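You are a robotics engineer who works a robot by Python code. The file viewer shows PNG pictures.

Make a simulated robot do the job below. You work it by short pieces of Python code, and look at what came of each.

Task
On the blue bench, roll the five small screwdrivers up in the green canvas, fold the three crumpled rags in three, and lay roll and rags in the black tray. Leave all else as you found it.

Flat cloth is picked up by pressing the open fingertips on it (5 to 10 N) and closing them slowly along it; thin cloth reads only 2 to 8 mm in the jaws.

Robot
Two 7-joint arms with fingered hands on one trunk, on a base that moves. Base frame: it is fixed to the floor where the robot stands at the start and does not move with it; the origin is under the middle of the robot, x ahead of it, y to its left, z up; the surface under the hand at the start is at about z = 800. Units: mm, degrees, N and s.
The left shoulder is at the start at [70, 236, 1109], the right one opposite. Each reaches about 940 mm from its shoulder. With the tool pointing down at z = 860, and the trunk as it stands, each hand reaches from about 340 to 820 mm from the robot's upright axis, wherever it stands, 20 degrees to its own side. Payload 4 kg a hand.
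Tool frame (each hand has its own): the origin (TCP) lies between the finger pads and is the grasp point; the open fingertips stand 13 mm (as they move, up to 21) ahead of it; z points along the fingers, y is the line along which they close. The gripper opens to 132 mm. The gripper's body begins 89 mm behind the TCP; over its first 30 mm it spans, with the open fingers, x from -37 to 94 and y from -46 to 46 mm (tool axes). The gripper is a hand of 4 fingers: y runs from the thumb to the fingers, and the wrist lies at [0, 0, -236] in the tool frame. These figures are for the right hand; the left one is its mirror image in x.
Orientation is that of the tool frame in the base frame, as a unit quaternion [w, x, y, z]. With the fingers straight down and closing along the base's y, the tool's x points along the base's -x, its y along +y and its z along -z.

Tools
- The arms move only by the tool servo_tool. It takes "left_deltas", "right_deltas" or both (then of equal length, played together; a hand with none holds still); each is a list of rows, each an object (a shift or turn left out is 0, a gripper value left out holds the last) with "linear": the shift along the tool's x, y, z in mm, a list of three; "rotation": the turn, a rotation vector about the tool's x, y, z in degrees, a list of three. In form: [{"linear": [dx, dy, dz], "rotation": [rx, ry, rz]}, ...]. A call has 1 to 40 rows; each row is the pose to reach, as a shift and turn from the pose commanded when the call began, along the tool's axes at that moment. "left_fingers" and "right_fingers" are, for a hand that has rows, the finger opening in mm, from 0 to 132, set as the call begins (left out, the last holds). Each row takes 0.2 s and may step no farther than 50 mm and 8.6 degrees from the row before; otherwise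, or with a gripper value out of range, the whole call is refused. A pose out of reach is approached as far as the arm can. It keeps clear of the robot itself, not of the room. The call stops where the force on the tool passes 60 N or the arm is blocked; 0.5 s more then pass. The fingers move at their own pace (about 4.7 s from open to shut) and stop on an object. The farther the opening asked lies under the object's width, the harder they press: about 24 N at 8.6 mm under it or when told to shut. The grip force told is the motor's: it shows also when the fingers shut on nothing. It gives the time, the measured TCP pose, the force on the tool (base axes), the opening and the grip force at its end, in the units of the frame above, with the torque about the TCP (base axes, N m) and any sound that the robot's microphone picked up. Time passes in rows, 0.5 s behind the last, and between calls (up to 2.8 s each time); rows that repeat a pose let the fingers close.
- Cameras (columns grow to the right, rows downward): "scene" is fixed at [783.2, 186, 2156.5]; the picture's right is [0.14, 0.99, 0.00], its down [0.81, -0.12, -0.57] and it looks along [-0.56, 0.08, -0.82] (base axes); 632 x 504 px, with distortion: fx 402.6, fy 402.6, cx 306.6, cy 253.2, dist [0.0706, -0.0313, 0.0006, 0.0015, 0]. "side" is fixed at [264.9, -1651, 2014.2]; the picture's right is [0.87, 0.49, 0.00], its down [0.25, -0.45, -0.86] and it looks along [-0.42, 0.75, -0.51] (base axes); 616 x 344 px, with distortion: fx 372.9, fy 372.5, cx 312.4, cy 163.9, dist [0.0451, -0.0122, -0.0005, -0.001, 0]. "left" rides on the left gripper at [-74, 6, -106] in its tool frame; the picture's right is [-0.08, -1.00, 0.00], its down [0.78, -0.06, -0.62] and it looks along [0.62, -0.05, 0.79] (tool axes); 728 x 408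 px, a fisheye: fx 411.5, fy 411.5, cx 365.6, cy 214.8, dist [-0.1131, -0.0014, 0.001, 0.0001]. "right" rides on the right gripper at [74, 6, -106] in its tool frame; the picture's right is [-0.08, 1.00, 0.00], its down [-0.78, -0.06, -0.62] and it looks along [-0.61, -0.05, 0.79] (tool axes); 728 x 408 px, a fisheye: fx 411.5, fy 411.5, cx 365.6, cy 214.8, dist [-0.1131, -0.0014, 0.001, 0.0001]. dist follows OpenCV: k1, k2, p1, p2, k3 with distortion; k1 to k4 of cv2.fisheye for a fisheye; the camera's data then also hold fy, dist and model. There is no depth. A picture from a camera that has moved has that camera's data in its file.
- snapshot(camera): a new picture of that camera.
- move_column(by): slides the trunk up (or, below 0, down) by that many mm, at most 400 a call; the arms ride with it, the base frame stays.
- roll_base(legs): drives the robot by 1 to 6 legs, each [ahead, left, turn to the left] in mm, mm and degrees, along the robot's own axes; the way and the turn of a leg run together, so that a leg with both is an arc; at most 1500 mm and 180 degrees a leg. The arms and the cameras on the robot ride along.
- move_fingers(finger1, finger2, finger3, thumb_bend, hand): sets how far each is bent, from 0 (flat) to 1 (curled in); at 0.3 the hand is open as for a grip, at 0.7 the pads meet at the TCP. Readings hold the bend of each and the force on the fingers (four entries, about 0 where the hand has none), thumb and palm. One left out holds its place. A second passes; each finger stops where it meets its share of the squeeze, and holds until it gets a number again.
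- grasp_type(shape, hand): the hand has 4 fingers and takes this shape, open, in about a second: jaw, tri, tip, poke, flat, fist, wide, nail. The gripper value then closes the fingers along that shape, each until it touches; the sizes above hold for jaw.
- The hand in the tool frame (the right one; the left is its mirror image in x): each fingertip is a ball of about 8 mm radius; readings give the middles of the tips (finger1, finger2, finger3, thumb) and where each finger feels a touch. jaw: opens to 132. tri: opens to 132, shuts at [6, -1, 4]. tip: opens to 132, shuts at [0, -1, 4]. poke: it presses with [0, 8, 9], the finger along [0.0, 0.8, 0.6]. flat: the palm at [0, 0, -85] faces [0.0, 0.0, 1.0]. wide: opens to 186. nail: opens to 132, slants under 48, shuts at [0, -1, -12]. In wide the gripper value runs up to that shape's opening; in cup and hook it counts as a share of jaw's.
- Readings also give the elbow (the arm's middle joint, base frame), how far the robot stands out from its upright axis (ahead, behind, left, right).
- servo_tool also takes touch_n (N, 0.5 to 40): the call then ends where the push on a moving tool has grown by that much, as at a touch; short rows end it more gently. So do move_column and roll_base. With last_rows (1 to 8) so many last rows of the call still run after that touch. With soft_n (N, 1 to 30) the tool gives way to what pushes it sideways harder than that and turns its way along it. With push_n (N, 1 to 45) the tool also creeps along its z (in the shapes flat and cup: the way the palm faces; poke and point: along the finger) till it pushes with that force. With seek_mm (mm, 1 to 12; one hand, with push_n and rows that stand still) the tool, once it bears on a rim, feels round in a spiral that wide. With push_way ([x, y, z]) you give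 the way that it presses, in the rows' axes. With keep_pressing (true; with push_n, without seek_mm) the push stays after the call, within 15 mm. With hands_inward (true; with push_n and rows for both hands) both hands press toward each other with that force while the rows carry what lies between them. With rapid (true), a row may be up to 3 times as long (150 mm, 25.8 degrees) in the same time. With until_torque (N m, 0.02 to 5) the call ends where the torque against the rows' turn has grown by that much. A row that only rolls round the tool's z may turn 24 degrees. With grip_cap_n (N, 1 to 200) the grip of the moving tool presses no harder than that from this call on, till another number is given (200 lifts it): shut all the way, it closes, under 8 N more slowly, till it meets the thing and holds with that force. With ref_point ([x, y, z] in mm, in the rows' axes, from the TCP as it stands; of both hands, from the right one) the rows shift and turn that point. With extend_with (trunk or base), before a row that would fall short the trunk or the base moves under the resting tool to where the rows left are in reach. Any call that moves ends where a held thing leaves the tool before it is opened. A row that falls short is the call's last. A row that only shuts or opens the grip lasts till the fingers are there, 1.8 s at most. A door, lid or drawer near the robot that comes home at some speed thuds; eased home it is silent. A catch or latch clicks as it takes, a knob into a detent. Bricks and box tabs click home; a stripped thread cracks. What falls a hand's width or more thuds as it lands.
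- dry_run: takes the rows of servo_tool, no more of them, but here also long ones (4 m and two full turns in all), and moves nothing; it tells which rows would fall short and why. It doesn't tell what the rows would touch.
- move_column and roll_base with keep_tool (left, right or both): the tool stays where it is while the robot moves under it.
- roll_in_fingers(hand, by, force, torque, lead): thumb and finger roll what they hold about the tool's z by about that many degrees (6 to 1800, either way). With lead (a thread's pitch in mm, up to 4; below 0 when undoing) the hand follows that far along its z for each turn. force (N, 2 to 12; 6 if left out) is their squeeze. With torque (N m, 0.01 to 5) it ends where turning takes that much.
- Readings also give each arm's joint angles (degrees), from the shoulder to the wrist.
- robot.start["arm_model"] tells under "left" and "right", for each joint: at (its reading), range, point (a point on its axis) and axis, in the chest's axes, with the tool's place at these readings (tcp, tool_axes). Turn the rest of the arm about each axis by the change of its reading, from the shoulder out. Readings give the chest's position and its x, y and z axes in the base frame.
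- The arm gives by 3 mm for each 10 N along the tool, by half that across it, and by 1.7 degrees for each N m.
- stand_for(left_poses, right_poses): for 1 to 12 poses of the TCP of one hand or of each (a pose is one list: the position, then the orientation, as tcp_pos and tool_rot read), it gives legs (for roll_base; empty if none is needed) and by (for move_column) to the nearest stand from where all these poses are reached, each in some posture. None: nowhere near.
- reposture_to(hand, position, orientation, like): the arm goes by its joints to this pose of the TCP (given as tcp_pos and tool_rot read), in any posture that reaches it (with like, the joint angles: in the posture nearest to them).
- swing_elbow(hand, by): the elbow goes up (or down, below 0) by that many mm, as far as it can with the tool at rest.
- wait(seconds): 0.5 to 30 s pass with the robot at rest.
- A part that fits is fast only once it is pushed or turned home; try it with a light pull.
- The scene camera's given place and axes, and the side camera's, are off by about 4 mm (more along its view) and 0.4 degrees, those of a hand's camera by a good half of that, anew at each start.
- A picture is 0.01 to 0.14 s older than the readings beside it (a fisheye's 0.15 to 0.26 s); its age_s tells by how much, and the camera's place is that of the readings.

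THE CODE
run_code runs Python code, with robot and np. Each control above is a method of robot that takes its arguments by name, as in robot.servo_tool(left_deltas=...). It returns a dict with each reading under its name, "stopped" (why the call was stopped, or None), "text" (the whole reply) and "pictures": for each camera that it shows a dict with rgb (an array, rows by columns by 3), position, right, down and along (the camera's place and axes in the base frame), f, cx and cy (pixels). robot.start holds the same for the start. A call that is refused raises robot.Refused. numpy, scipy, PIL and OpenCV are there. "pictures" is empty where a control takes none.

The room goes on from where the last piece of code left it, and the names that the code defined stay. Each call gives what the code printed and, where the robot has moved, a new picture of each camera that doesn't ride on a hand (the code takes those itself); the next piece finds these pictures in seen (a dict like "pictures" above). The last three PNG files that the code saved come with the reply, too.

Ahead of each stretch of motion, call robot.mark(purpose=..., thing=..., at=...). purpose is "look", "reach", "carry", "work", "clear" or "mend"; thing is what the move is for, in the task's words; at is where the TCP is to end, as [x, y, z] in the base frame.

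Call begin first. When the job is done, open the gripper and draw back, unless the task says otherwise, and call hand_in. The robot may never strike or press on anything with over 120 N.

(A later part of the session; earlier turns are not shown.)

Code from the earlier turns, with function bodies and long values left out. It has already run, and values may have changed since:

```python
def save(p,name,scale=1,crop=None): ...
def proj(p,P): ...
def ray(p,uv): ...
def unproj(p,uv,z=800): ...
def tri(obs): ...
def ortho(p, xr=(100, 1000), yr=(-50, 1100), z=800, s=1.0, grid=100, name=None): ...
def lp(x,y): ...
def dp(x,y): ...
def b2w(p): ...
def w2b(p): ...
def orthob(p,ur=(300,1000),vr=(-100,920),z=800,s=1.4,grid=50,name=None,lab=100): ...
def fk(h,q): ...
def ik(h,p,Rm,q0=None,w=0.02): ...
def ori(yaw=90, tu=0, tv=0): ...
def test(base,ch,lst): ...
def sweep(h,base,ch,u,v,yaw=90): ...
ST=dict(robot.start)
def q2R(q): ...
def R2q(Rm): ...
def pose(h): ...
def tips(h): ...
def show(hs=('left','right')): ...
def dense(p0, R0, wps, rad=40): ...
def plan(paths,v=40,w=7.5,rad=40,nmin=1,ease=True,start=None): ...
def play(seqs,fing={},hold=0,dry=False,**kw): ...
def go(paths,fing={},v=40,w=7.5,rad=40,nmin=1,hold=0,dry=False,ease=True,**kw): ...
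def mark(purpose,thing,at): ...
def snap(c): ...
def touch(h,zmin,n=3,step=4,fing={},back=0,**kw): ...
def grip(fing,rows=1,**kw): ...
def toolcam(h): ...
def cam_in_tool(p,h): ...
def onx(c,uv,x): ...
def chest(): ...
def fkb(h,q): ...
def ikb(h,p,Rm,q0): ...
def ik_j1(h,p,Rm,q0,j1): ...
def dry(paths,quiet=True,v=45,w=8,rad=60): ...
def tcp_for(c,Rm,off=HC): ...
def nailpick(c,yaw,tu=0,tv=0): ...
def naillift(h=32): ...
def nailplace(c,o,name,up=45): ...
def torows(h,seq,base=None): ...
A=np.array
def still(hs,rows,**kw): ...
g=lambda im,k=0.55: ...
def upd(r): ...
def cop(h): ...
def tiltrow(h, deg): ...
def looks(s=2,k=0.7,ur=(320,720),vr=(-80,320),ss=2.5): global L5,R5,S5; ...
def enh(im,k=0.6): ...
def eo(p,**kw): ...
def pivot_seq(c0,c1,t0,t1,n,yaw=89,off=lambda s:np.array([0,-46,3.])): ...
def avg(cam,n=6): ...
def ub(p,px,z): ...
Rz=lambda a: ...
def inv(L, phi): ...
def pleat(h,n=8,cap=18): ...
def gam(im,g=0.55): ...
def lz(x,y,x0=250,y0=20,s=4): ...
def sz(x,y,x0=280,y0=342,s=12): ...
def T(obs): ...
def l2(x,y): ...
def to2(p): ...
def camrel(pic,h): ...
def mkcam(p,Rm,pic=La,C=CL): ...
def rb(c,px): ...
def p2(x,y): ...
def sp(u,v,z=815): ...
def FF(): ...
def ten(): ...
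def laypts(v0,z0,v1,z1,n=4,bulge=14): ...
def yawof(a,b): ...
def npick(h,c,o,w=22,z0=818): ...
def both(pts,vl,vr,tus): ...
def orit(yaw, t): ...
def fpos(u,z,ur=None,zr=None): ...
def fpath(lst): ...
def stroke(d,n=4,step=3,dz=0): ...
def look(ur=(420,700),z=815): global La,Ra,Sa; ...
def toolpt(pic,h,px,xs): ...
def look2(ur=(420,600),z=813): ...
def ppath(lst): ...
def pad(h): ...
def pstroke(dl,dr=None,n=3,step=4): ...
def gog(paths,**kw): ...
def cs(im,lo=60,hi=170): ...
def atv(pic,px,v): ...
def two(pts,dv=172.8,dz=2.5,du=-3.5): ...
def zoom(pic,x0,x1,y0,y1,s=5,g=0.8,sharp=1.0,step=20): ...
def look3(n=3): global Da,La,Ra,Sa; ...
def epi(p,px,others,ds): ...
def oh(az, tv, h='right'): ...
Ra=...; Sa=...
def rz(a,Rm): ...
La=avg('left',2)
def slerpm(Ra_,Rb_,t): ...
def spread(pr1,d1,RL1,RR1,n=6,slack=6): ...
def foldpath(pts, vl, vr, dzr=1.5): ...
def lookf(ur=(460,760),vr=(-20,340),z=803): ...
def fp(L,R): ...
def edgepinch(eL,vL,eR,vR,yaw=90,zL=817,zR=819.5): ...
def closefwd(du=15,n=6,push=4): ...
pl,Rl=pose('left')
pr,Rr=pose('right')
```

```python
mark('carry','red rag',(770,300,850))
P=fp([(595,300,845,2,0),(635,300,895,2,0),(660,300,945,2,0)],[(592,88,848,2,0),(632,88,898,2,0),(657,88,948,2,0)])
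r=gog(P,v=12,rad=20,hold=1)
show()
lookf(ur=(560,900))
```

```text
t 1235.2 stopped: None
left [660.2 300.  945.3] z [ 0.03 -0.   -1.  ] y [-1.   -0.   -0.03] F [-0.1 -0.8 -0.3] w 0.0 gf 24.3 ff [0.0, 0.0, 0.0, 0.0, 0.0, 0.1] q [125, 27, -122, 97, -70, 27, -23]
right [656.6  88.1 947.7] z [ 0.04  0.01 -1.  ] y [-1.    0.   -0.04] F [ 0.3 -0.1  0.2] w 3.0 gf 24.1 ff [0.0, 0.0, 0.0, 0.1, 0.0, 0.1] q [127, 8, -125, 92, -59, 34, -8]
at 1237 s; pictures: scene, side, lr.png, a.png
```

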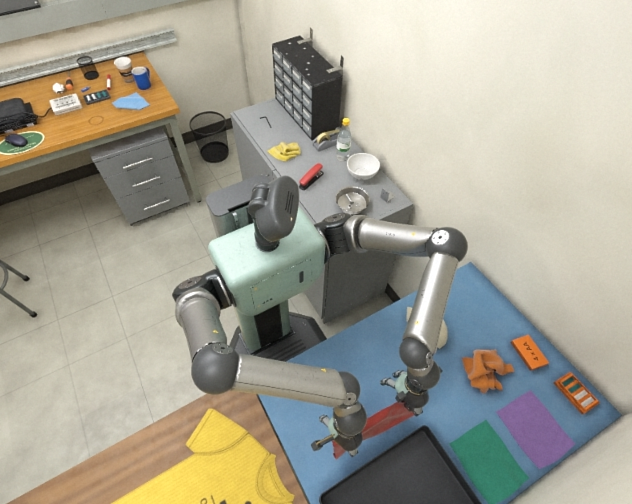

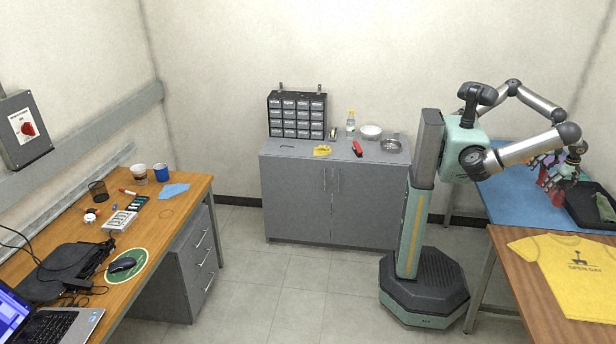

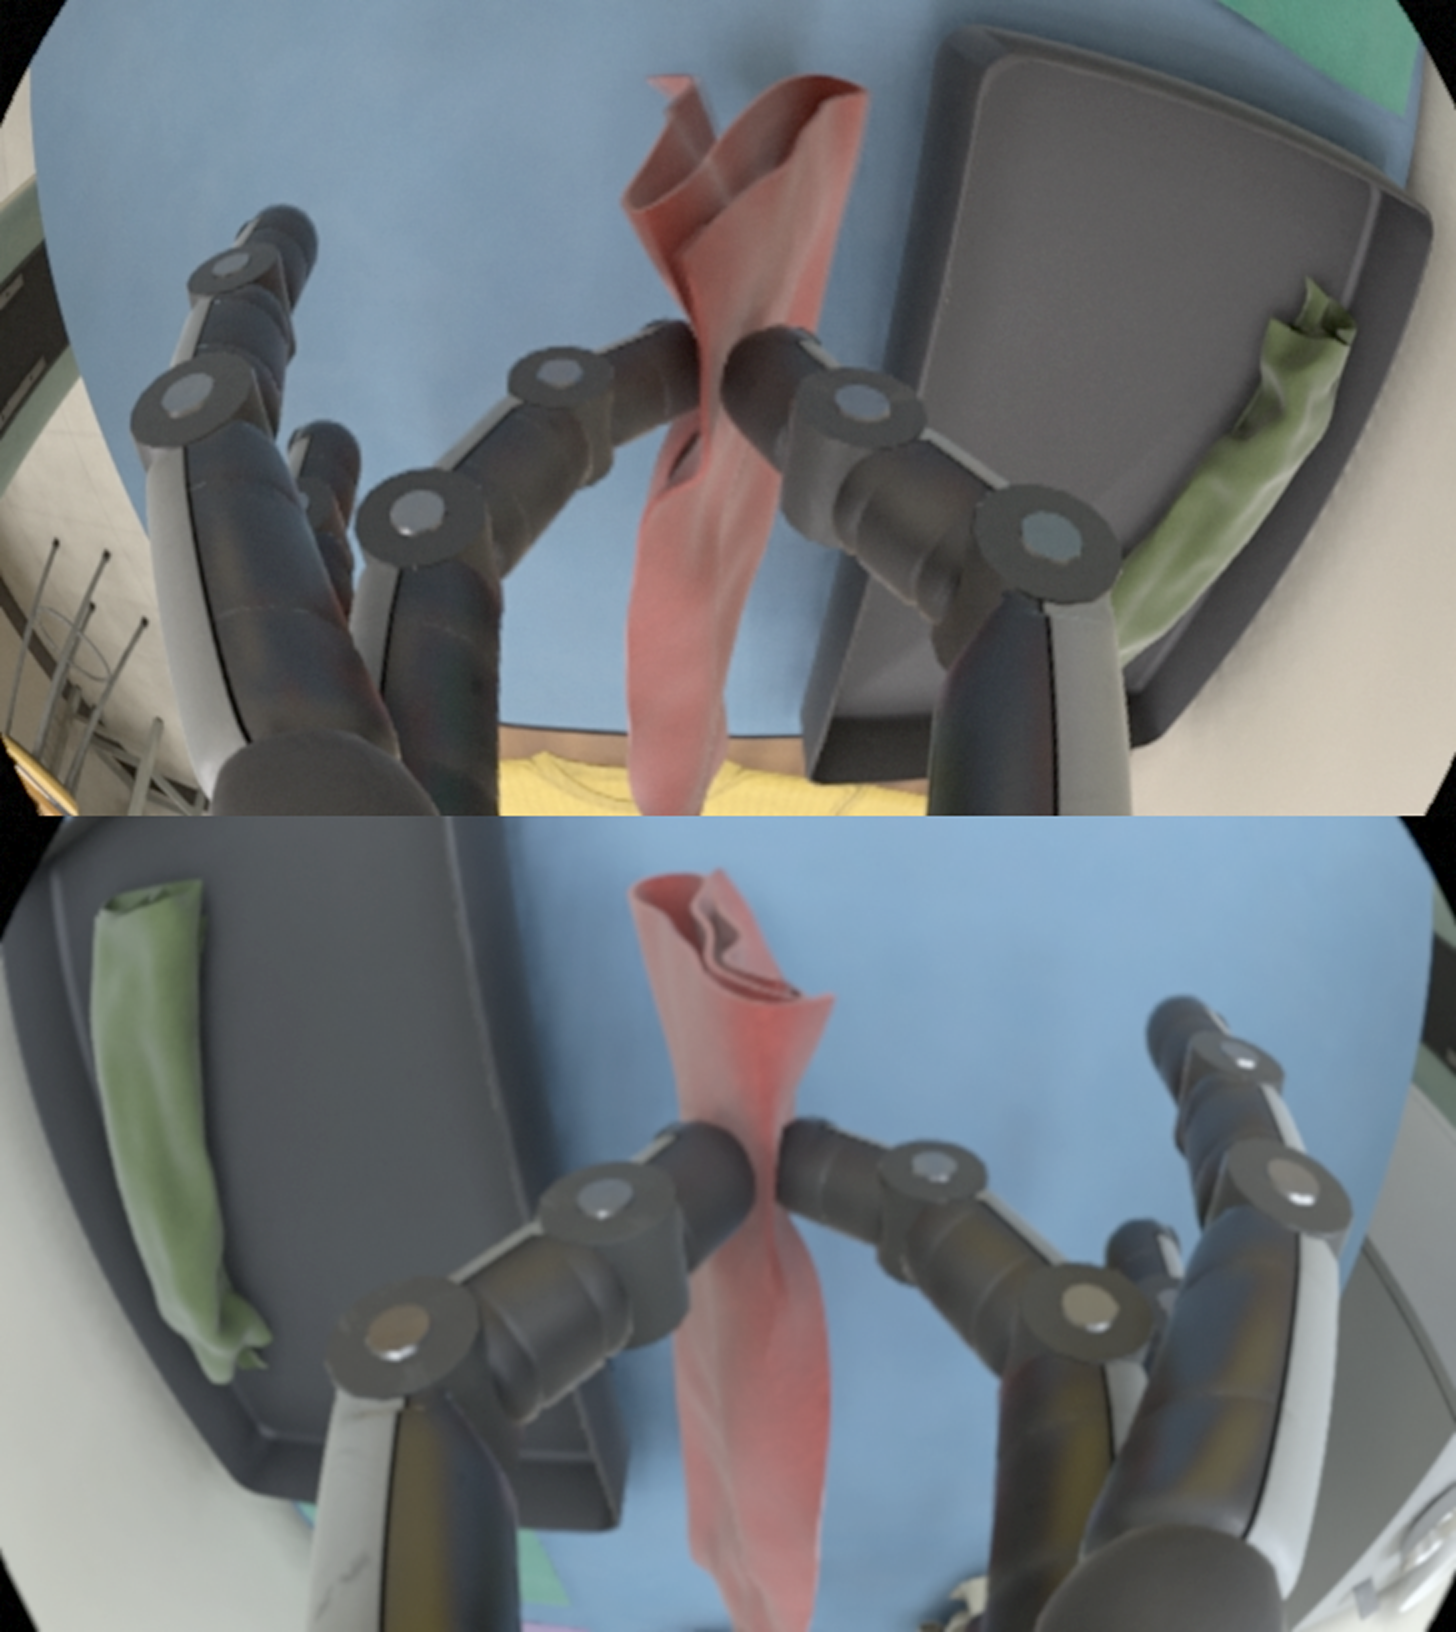

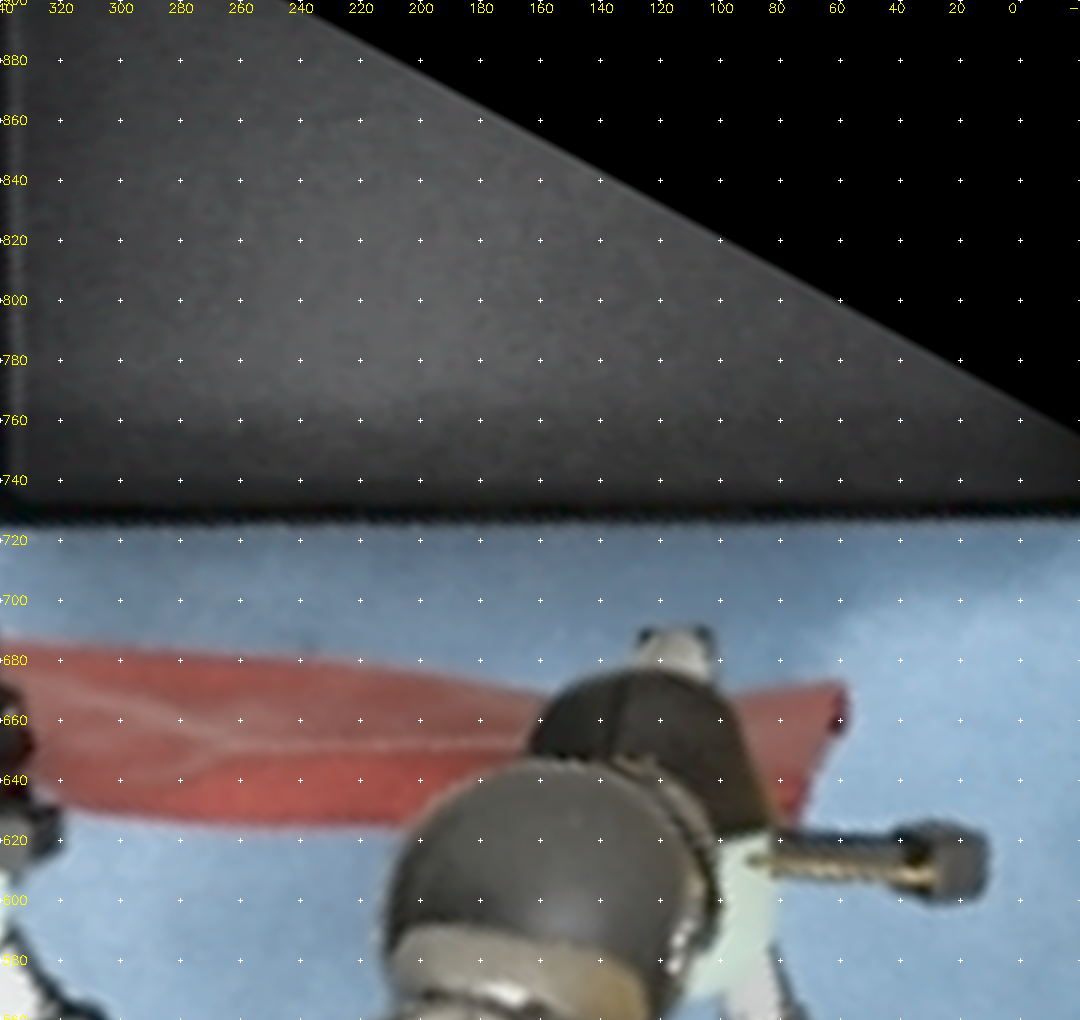

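```python
p,Rm=pose('left')
def toolplane(pic,px,x):
    o_,d_=rb(pic,px); o_=Rm.T@(o_-p); d_=Rm.T@d_; t=(x-o_[0])/d_[0]; return (o_+t*d_).round(1)
for q in ((560,372),(417,512),(865,402),(1050,537)): print(q,toolplane(La,p2(*q),-9))
print(ST['left_fingertips'],ST['right_fingertips'])
P=fp([(740,296,958,4,0),(835,290,950,14,0),(856,288,912,16,0),(838,288,884,13,0),(805,288,856,6,0),(787,288,838,0,0)],[(738,84,961,4,0),(833,78,953,14,0),(853,76,915,16,0),(835,76,887,13,0),(802,76,859,6,0),(785,76,841,0,0)])
print(dry(P))
```

```text
(560, 372) [ -9.   25.2 -12.9]
(417, 512) [ -9.   37.7 -42.5]
(865, 402) [ -9.  -17.  -15.7]
(1050, 537) [ -9.  -37.5 -41.1]
[[-22.8, 78.0, 3.5], [-0.1, 8.9, 6.8], [23.2, 77.3, 2.8], [0.0, -8.4, 3.7]] [[22.3, 77.4, 3.2], [-0.7, 12.6, 5.4], [-23.1, 77.2, 4.1], [-0.4, -5.1, 2.2]]
(8, 'every row is in reach')
at 1240 s; pictures: scene, side
```

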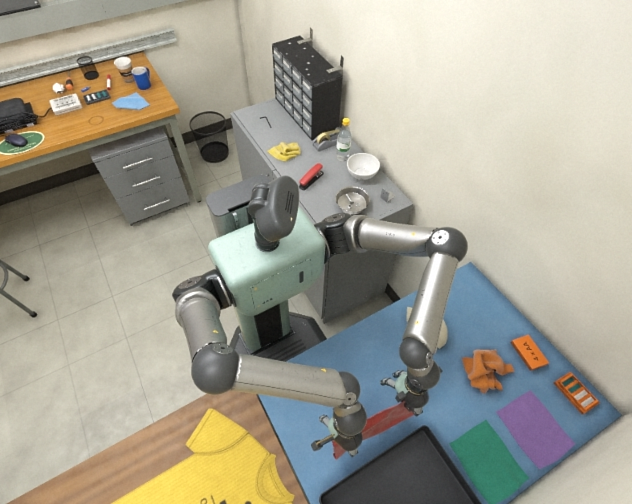

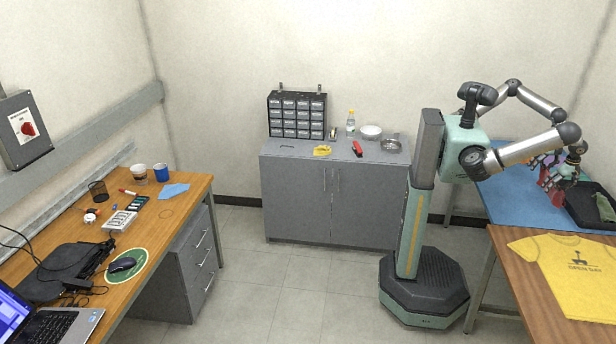

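```python
def traypath(vl,vr,dz=0,du=0):
    pts=[(740,958,4),(835,950,14),(858,914,16),(842,892,12),(814,877,5),(792,866,0),(781,846,0)]
    v0=pose('left')[0][1]; v1=pose('right')[0][1]
    f=[0.4,0.9,1,1,1,1,1]
    return fp([(u+du,v0+(vl-v0)*k,z+dz,t,0) for (u,z,t),k in zip(pts,f)],[(u-2+du,v1+(vr-v1)*k,z+3+dz,t,0) for (u,z,t),k in zip(pts,f)])
r=gog(traypath(288,76),v=14,rad=14,hold=1)
show()
lookf(ur=(660,960))
```

```text
t 1249.0 stopped: None
left [781.5 287.8 846.8] z [ 0.01  0.01 -1.  ] y [-1.    0.01 -0.01] F [ 0.4 -0.6 -0.2] w 0.0 gf 24.4 ff [0.0, 0.1, 0.1, 0.1, 0.1, 0.1] q [104, 9, -126, 54, -70, 31, -45]
right [780.2  75.9 849.6] z [ 0.   -0.01 -1.  ] y [-1.   -0.01 -0.  ] F [ 0.6 -0.2  0.3] w 3.0 gf 23.5 ff [0.0, 0.0, 0.0, 0.0, 0.1, 0.1] q [103, -6, -130, 42, -70, 39, -40]
at 1250 s; pictures: scene, side, lr.png, a.png
```

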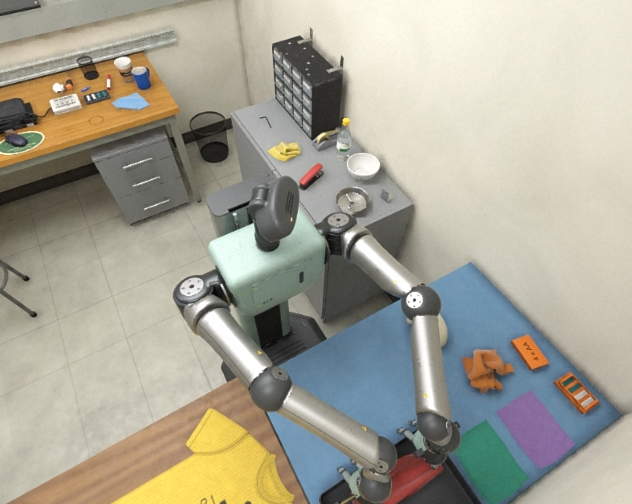

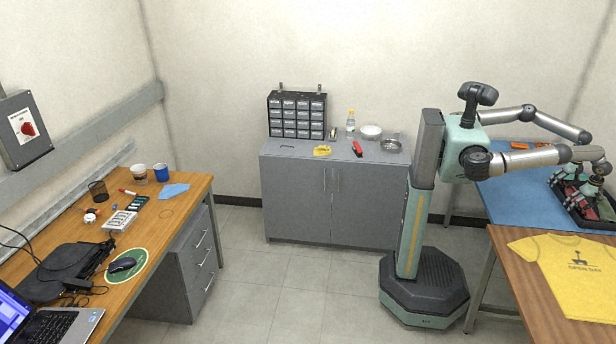

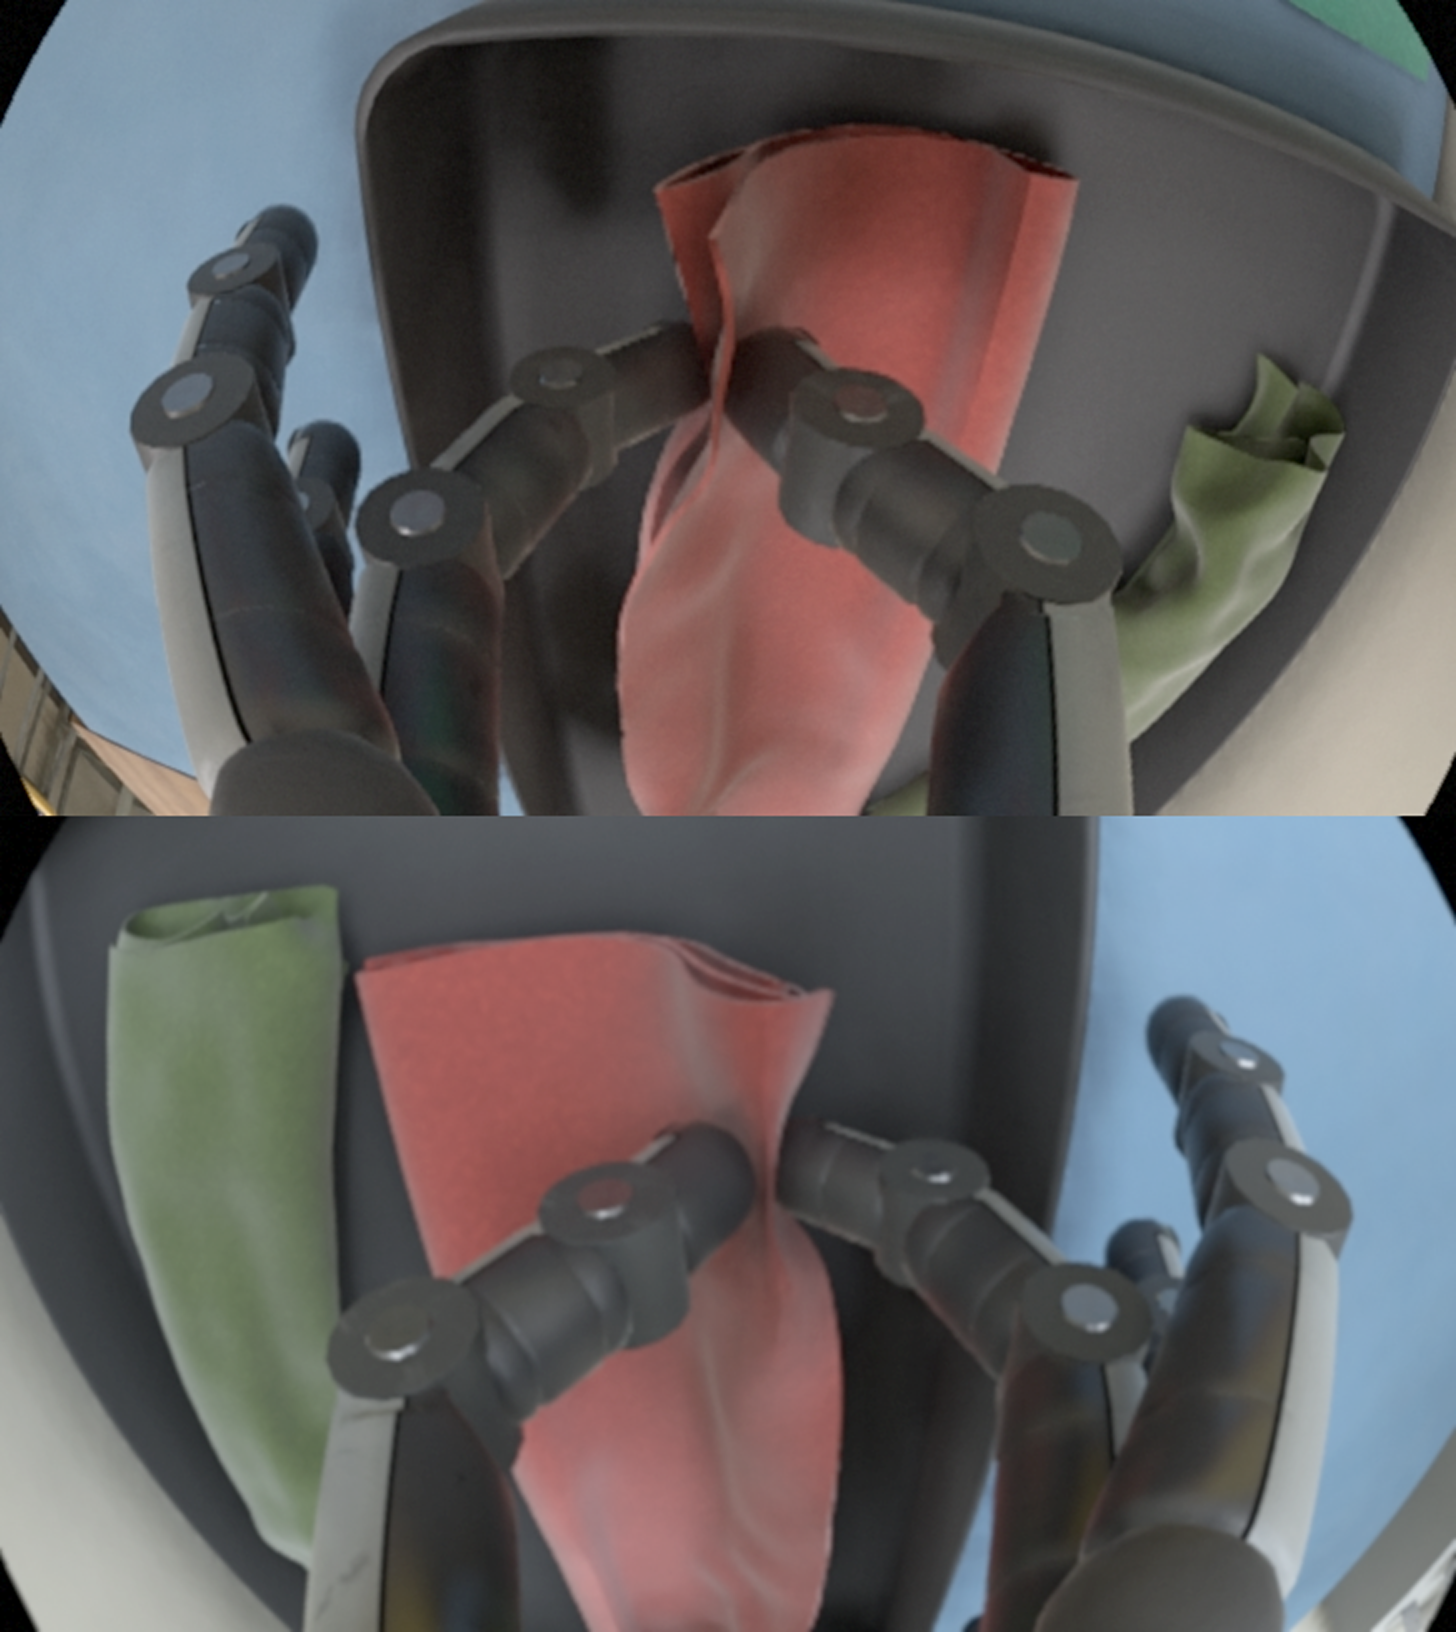

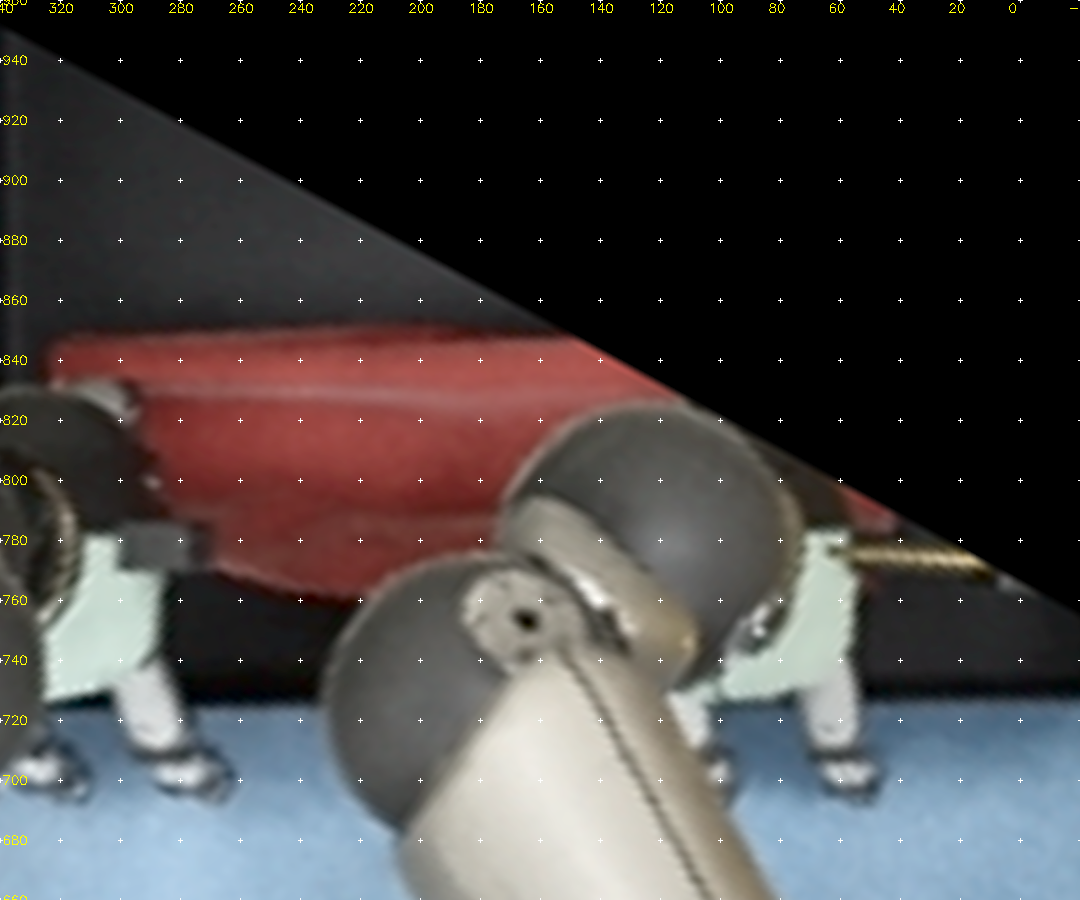

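```python
La=avg('left',8);Ra=avg('right',6)
save(np.hstack([zoom(La,400,560,40,260,s=5,g=0.7),zoom(Ra,160,320,40,260,s=5,g=0.7)]),'a.png')
```

```text
at 1250 s; pictures: a.png
```

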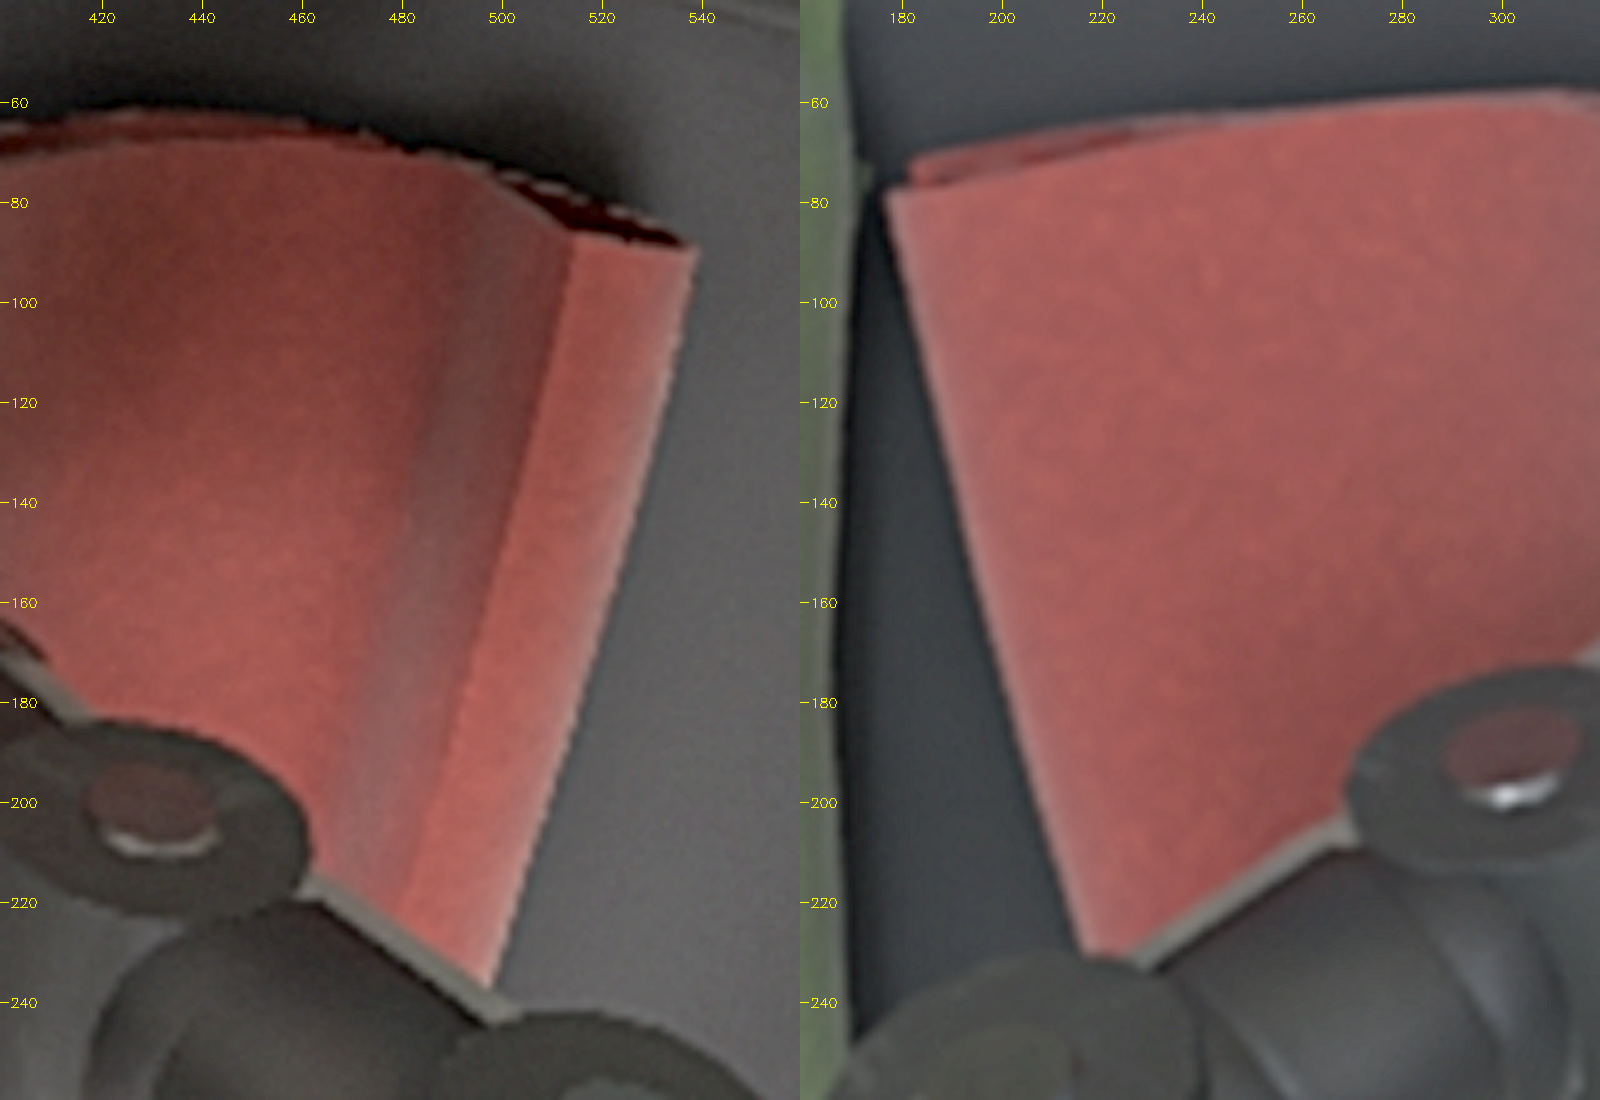

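```python
import time
show(['left','right'])
look3(3)
```

```text
t 1249.0 stopped: None
left [781.5 287.8 846.8] z [ 0.01  0.01 -1.  ] y [-1.    0.01 -0.01] F [ 0.4 -0.6 -0.2] w 0.0 gf 24.4 ff [0.0, 0.1, 0.1, 0.1, 0.1, 0.1] q [104, 9, -126, 54, -70, 31, -45]
right [780.2  75.9 849.6] z [ 0.   -0.01 -1.  ] y [-1.   -0.01 -0.  ] F [ 0.6 -0.2  0.3] w 3.0 gf 23.5 ff [0.0, 0.0, 0.0, 0.0, 0.1, 0.1] q [103, -6, -130, 42, -70, 39, -40]
at 1250 s; pictures: lr.png
```

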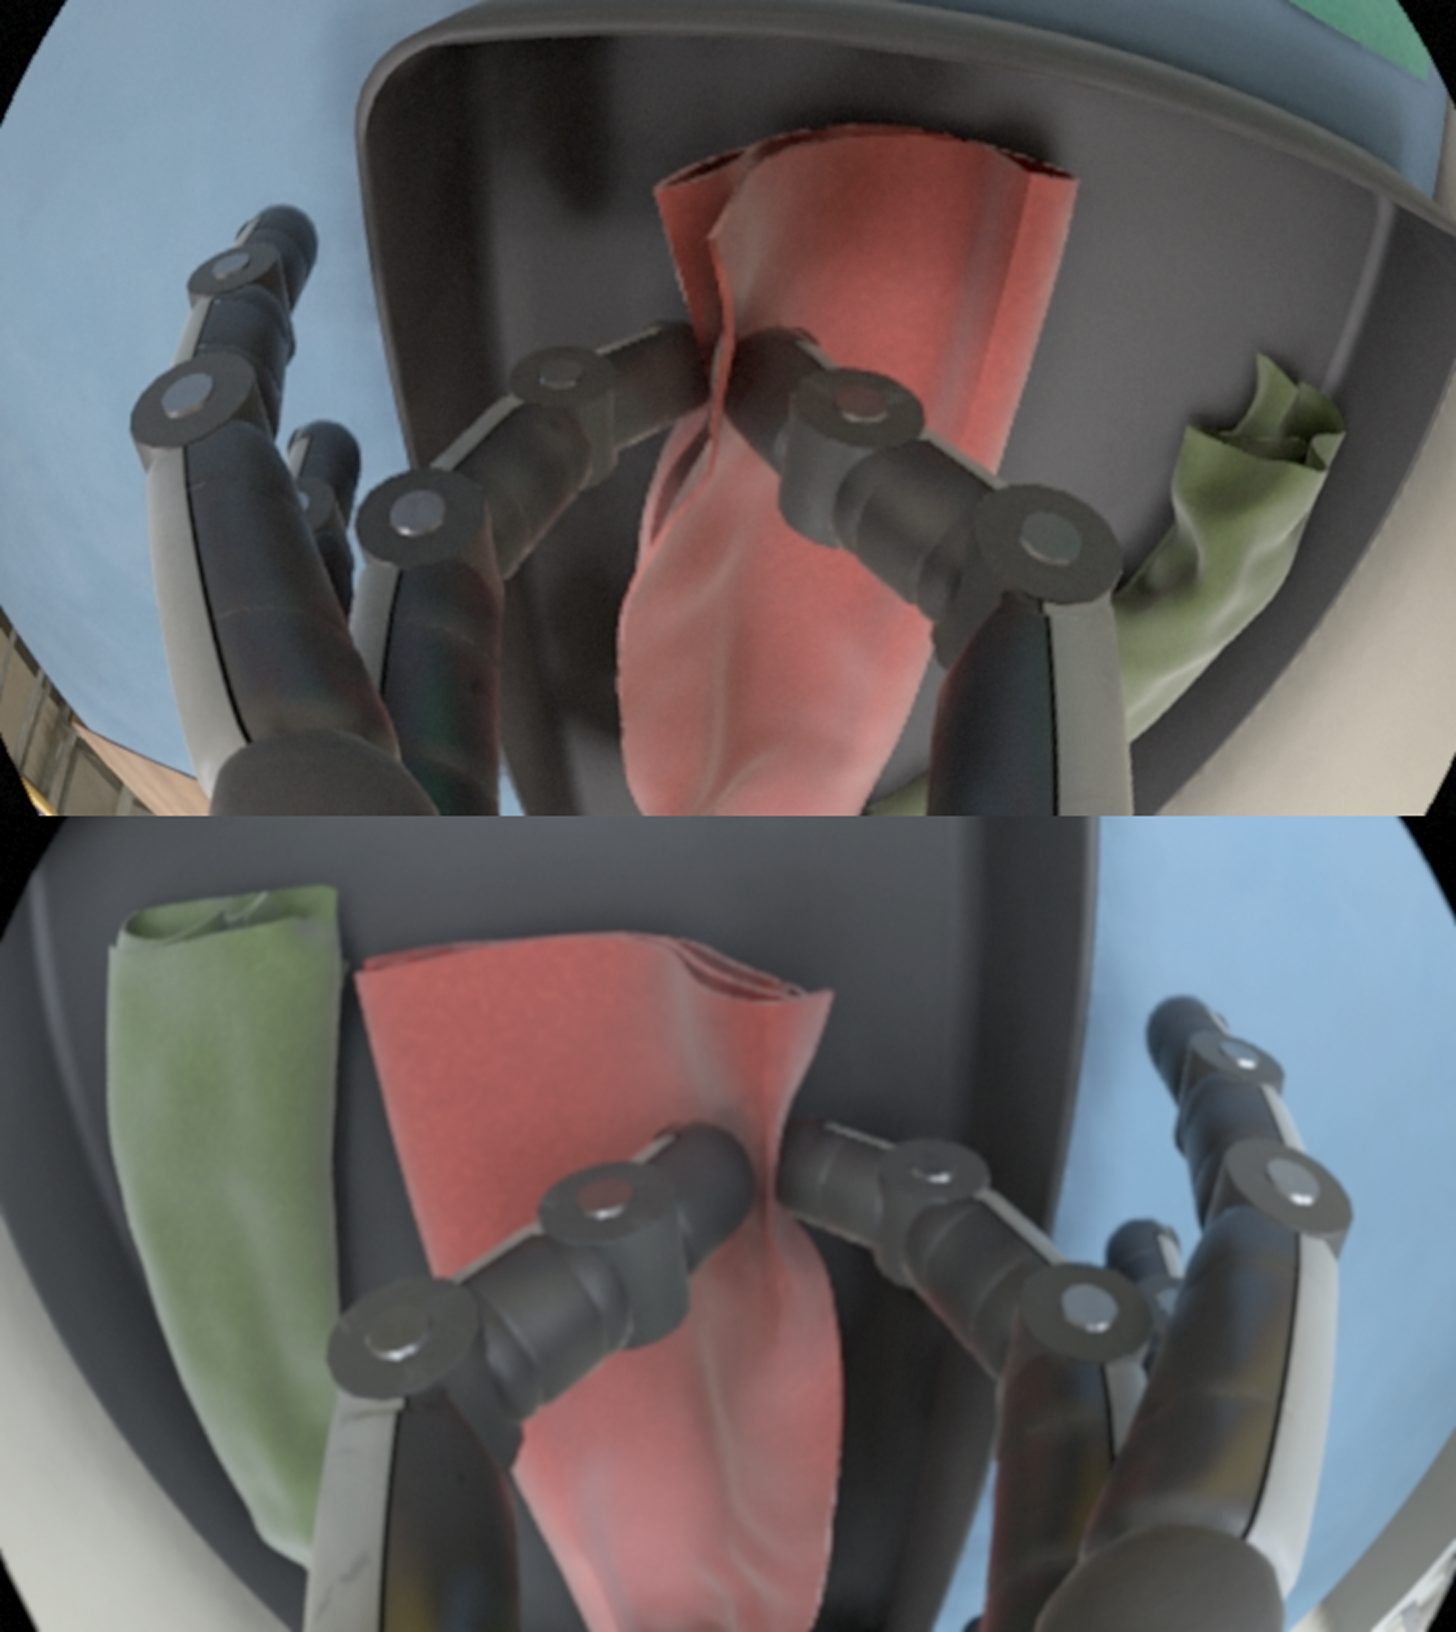

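```python
La=avg('left',8)
save(zoom(La,460,560,50,130,s=12,g=0.6,sharp=1.2),'a.png')
save(gam(eo(Sa,ur=(700,990),vr=(-40,360),z=808,s=3,grid=20),0.8),'b.png')
for px in [(538,90),(515,87),(495,73),(328,94)]:
    print(px,ub(La,px,809))
```

```text
(538, 90) [848.7 316.7 809. ]
(515, 87) [838.2 316.1 809. ]
(495, 73) [828.6 320.5 809. ]
(328, 94) [766.2 305.4 809. ]
at 1250 s; pictures: a.png, b.png
```

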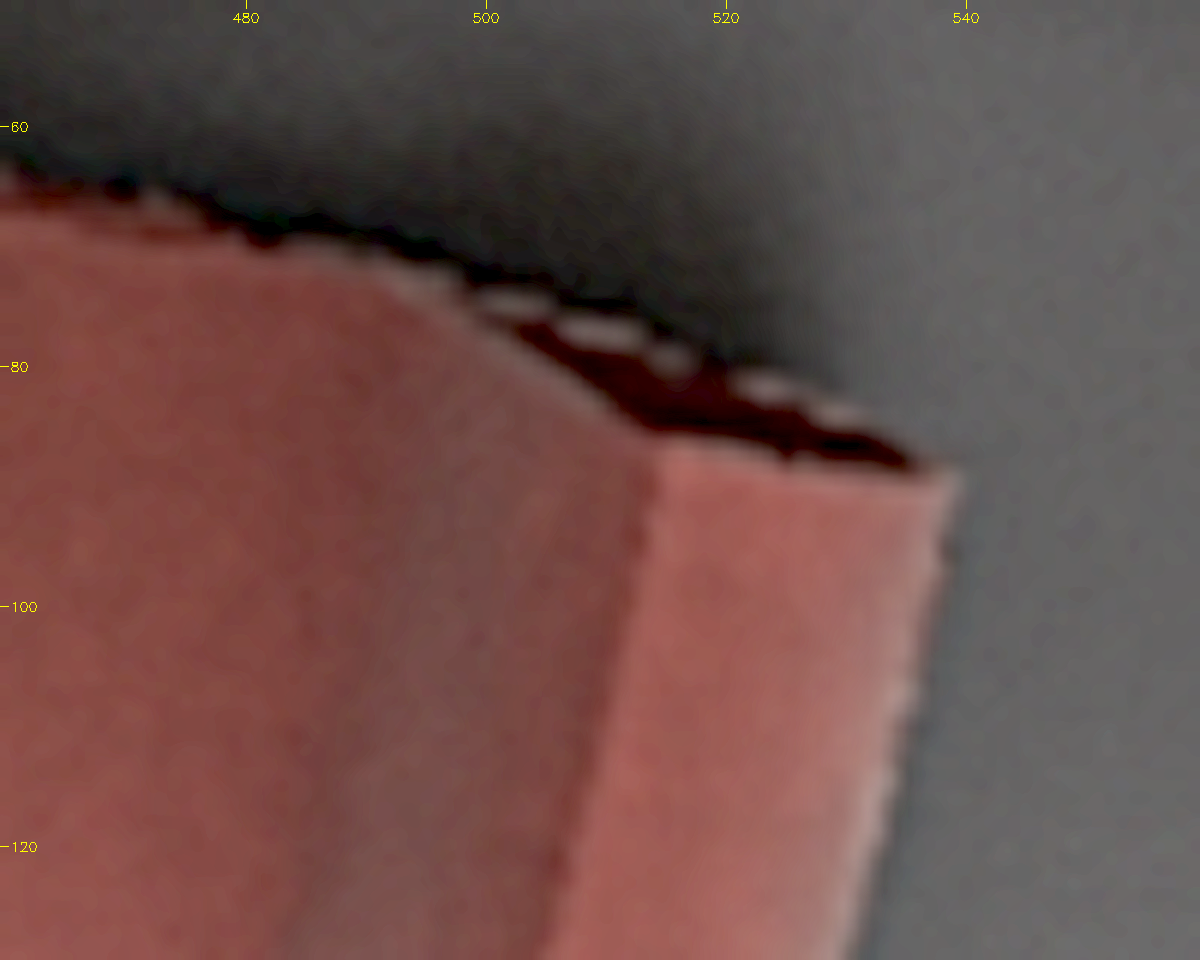

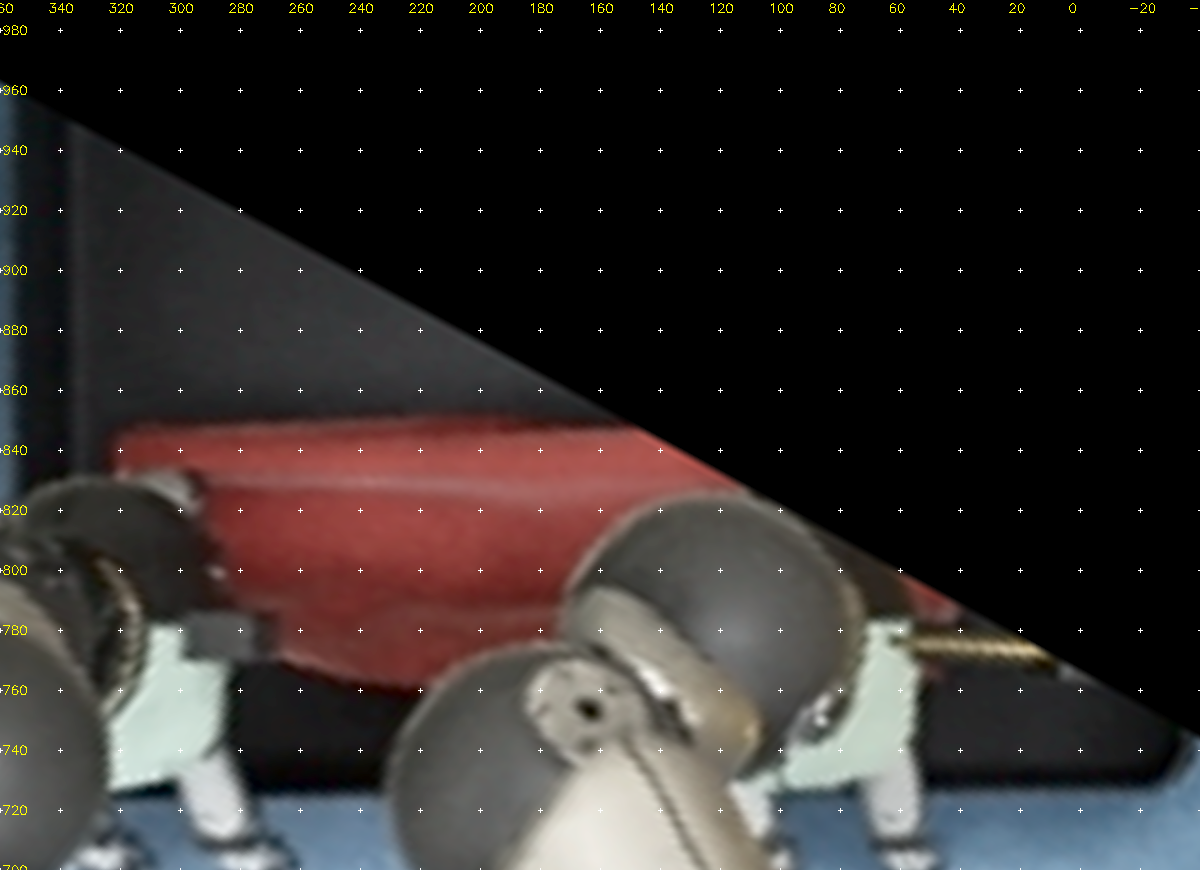

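```python
mark('carry','red rag',(768,288,842))
o=ori(90,0,0)
gog({'left':[((768,288,842),o)],'right':[((767,76,844),o)]},v=7)
mark('clear','red rag',(700,330,960))
grip({'left':24,'right':24},rows=2)
gog({'left':[((764,288,885),o),((690,340,965),o)],'right':[((763,76,887),o),((650,70,965),ori(90,0,15))]},v=30,rad=20,fing={'left':40,'right':40})
show()
look3(3)
save(gam(eo(Sa,ur=(340,990),vr=(-40,780),z=808,s=1.7,grid=50),0.8),'a.png')
```

```text
t 1256.5 stopped: None
left [689.4 339.7 965.6] z [ 0. -0. -1.] y [-1.  0. -0.] F [ 0.1 -0.7 -0.2] w 38.0 gf 0.1 ff [0.0, 0.1, 0.0, 0.0, 0.0, 0.0] q [125, 27, -125, 87, -74, 32, -35]
right [647.8  70.5 962.6] z [ 0.    0.26 -0.97] y [-1.  0.  0.] F [-0.2 -0.2  0.6] w 39.5 gf 0.2 ff [0.0, 0.0, 0.0, 0.0, 0.1, 0.0] q [114, 28, -103, 96, -71, 26, -18]
at 1256 s; pictures: scene, side, lr.png, a.png
```

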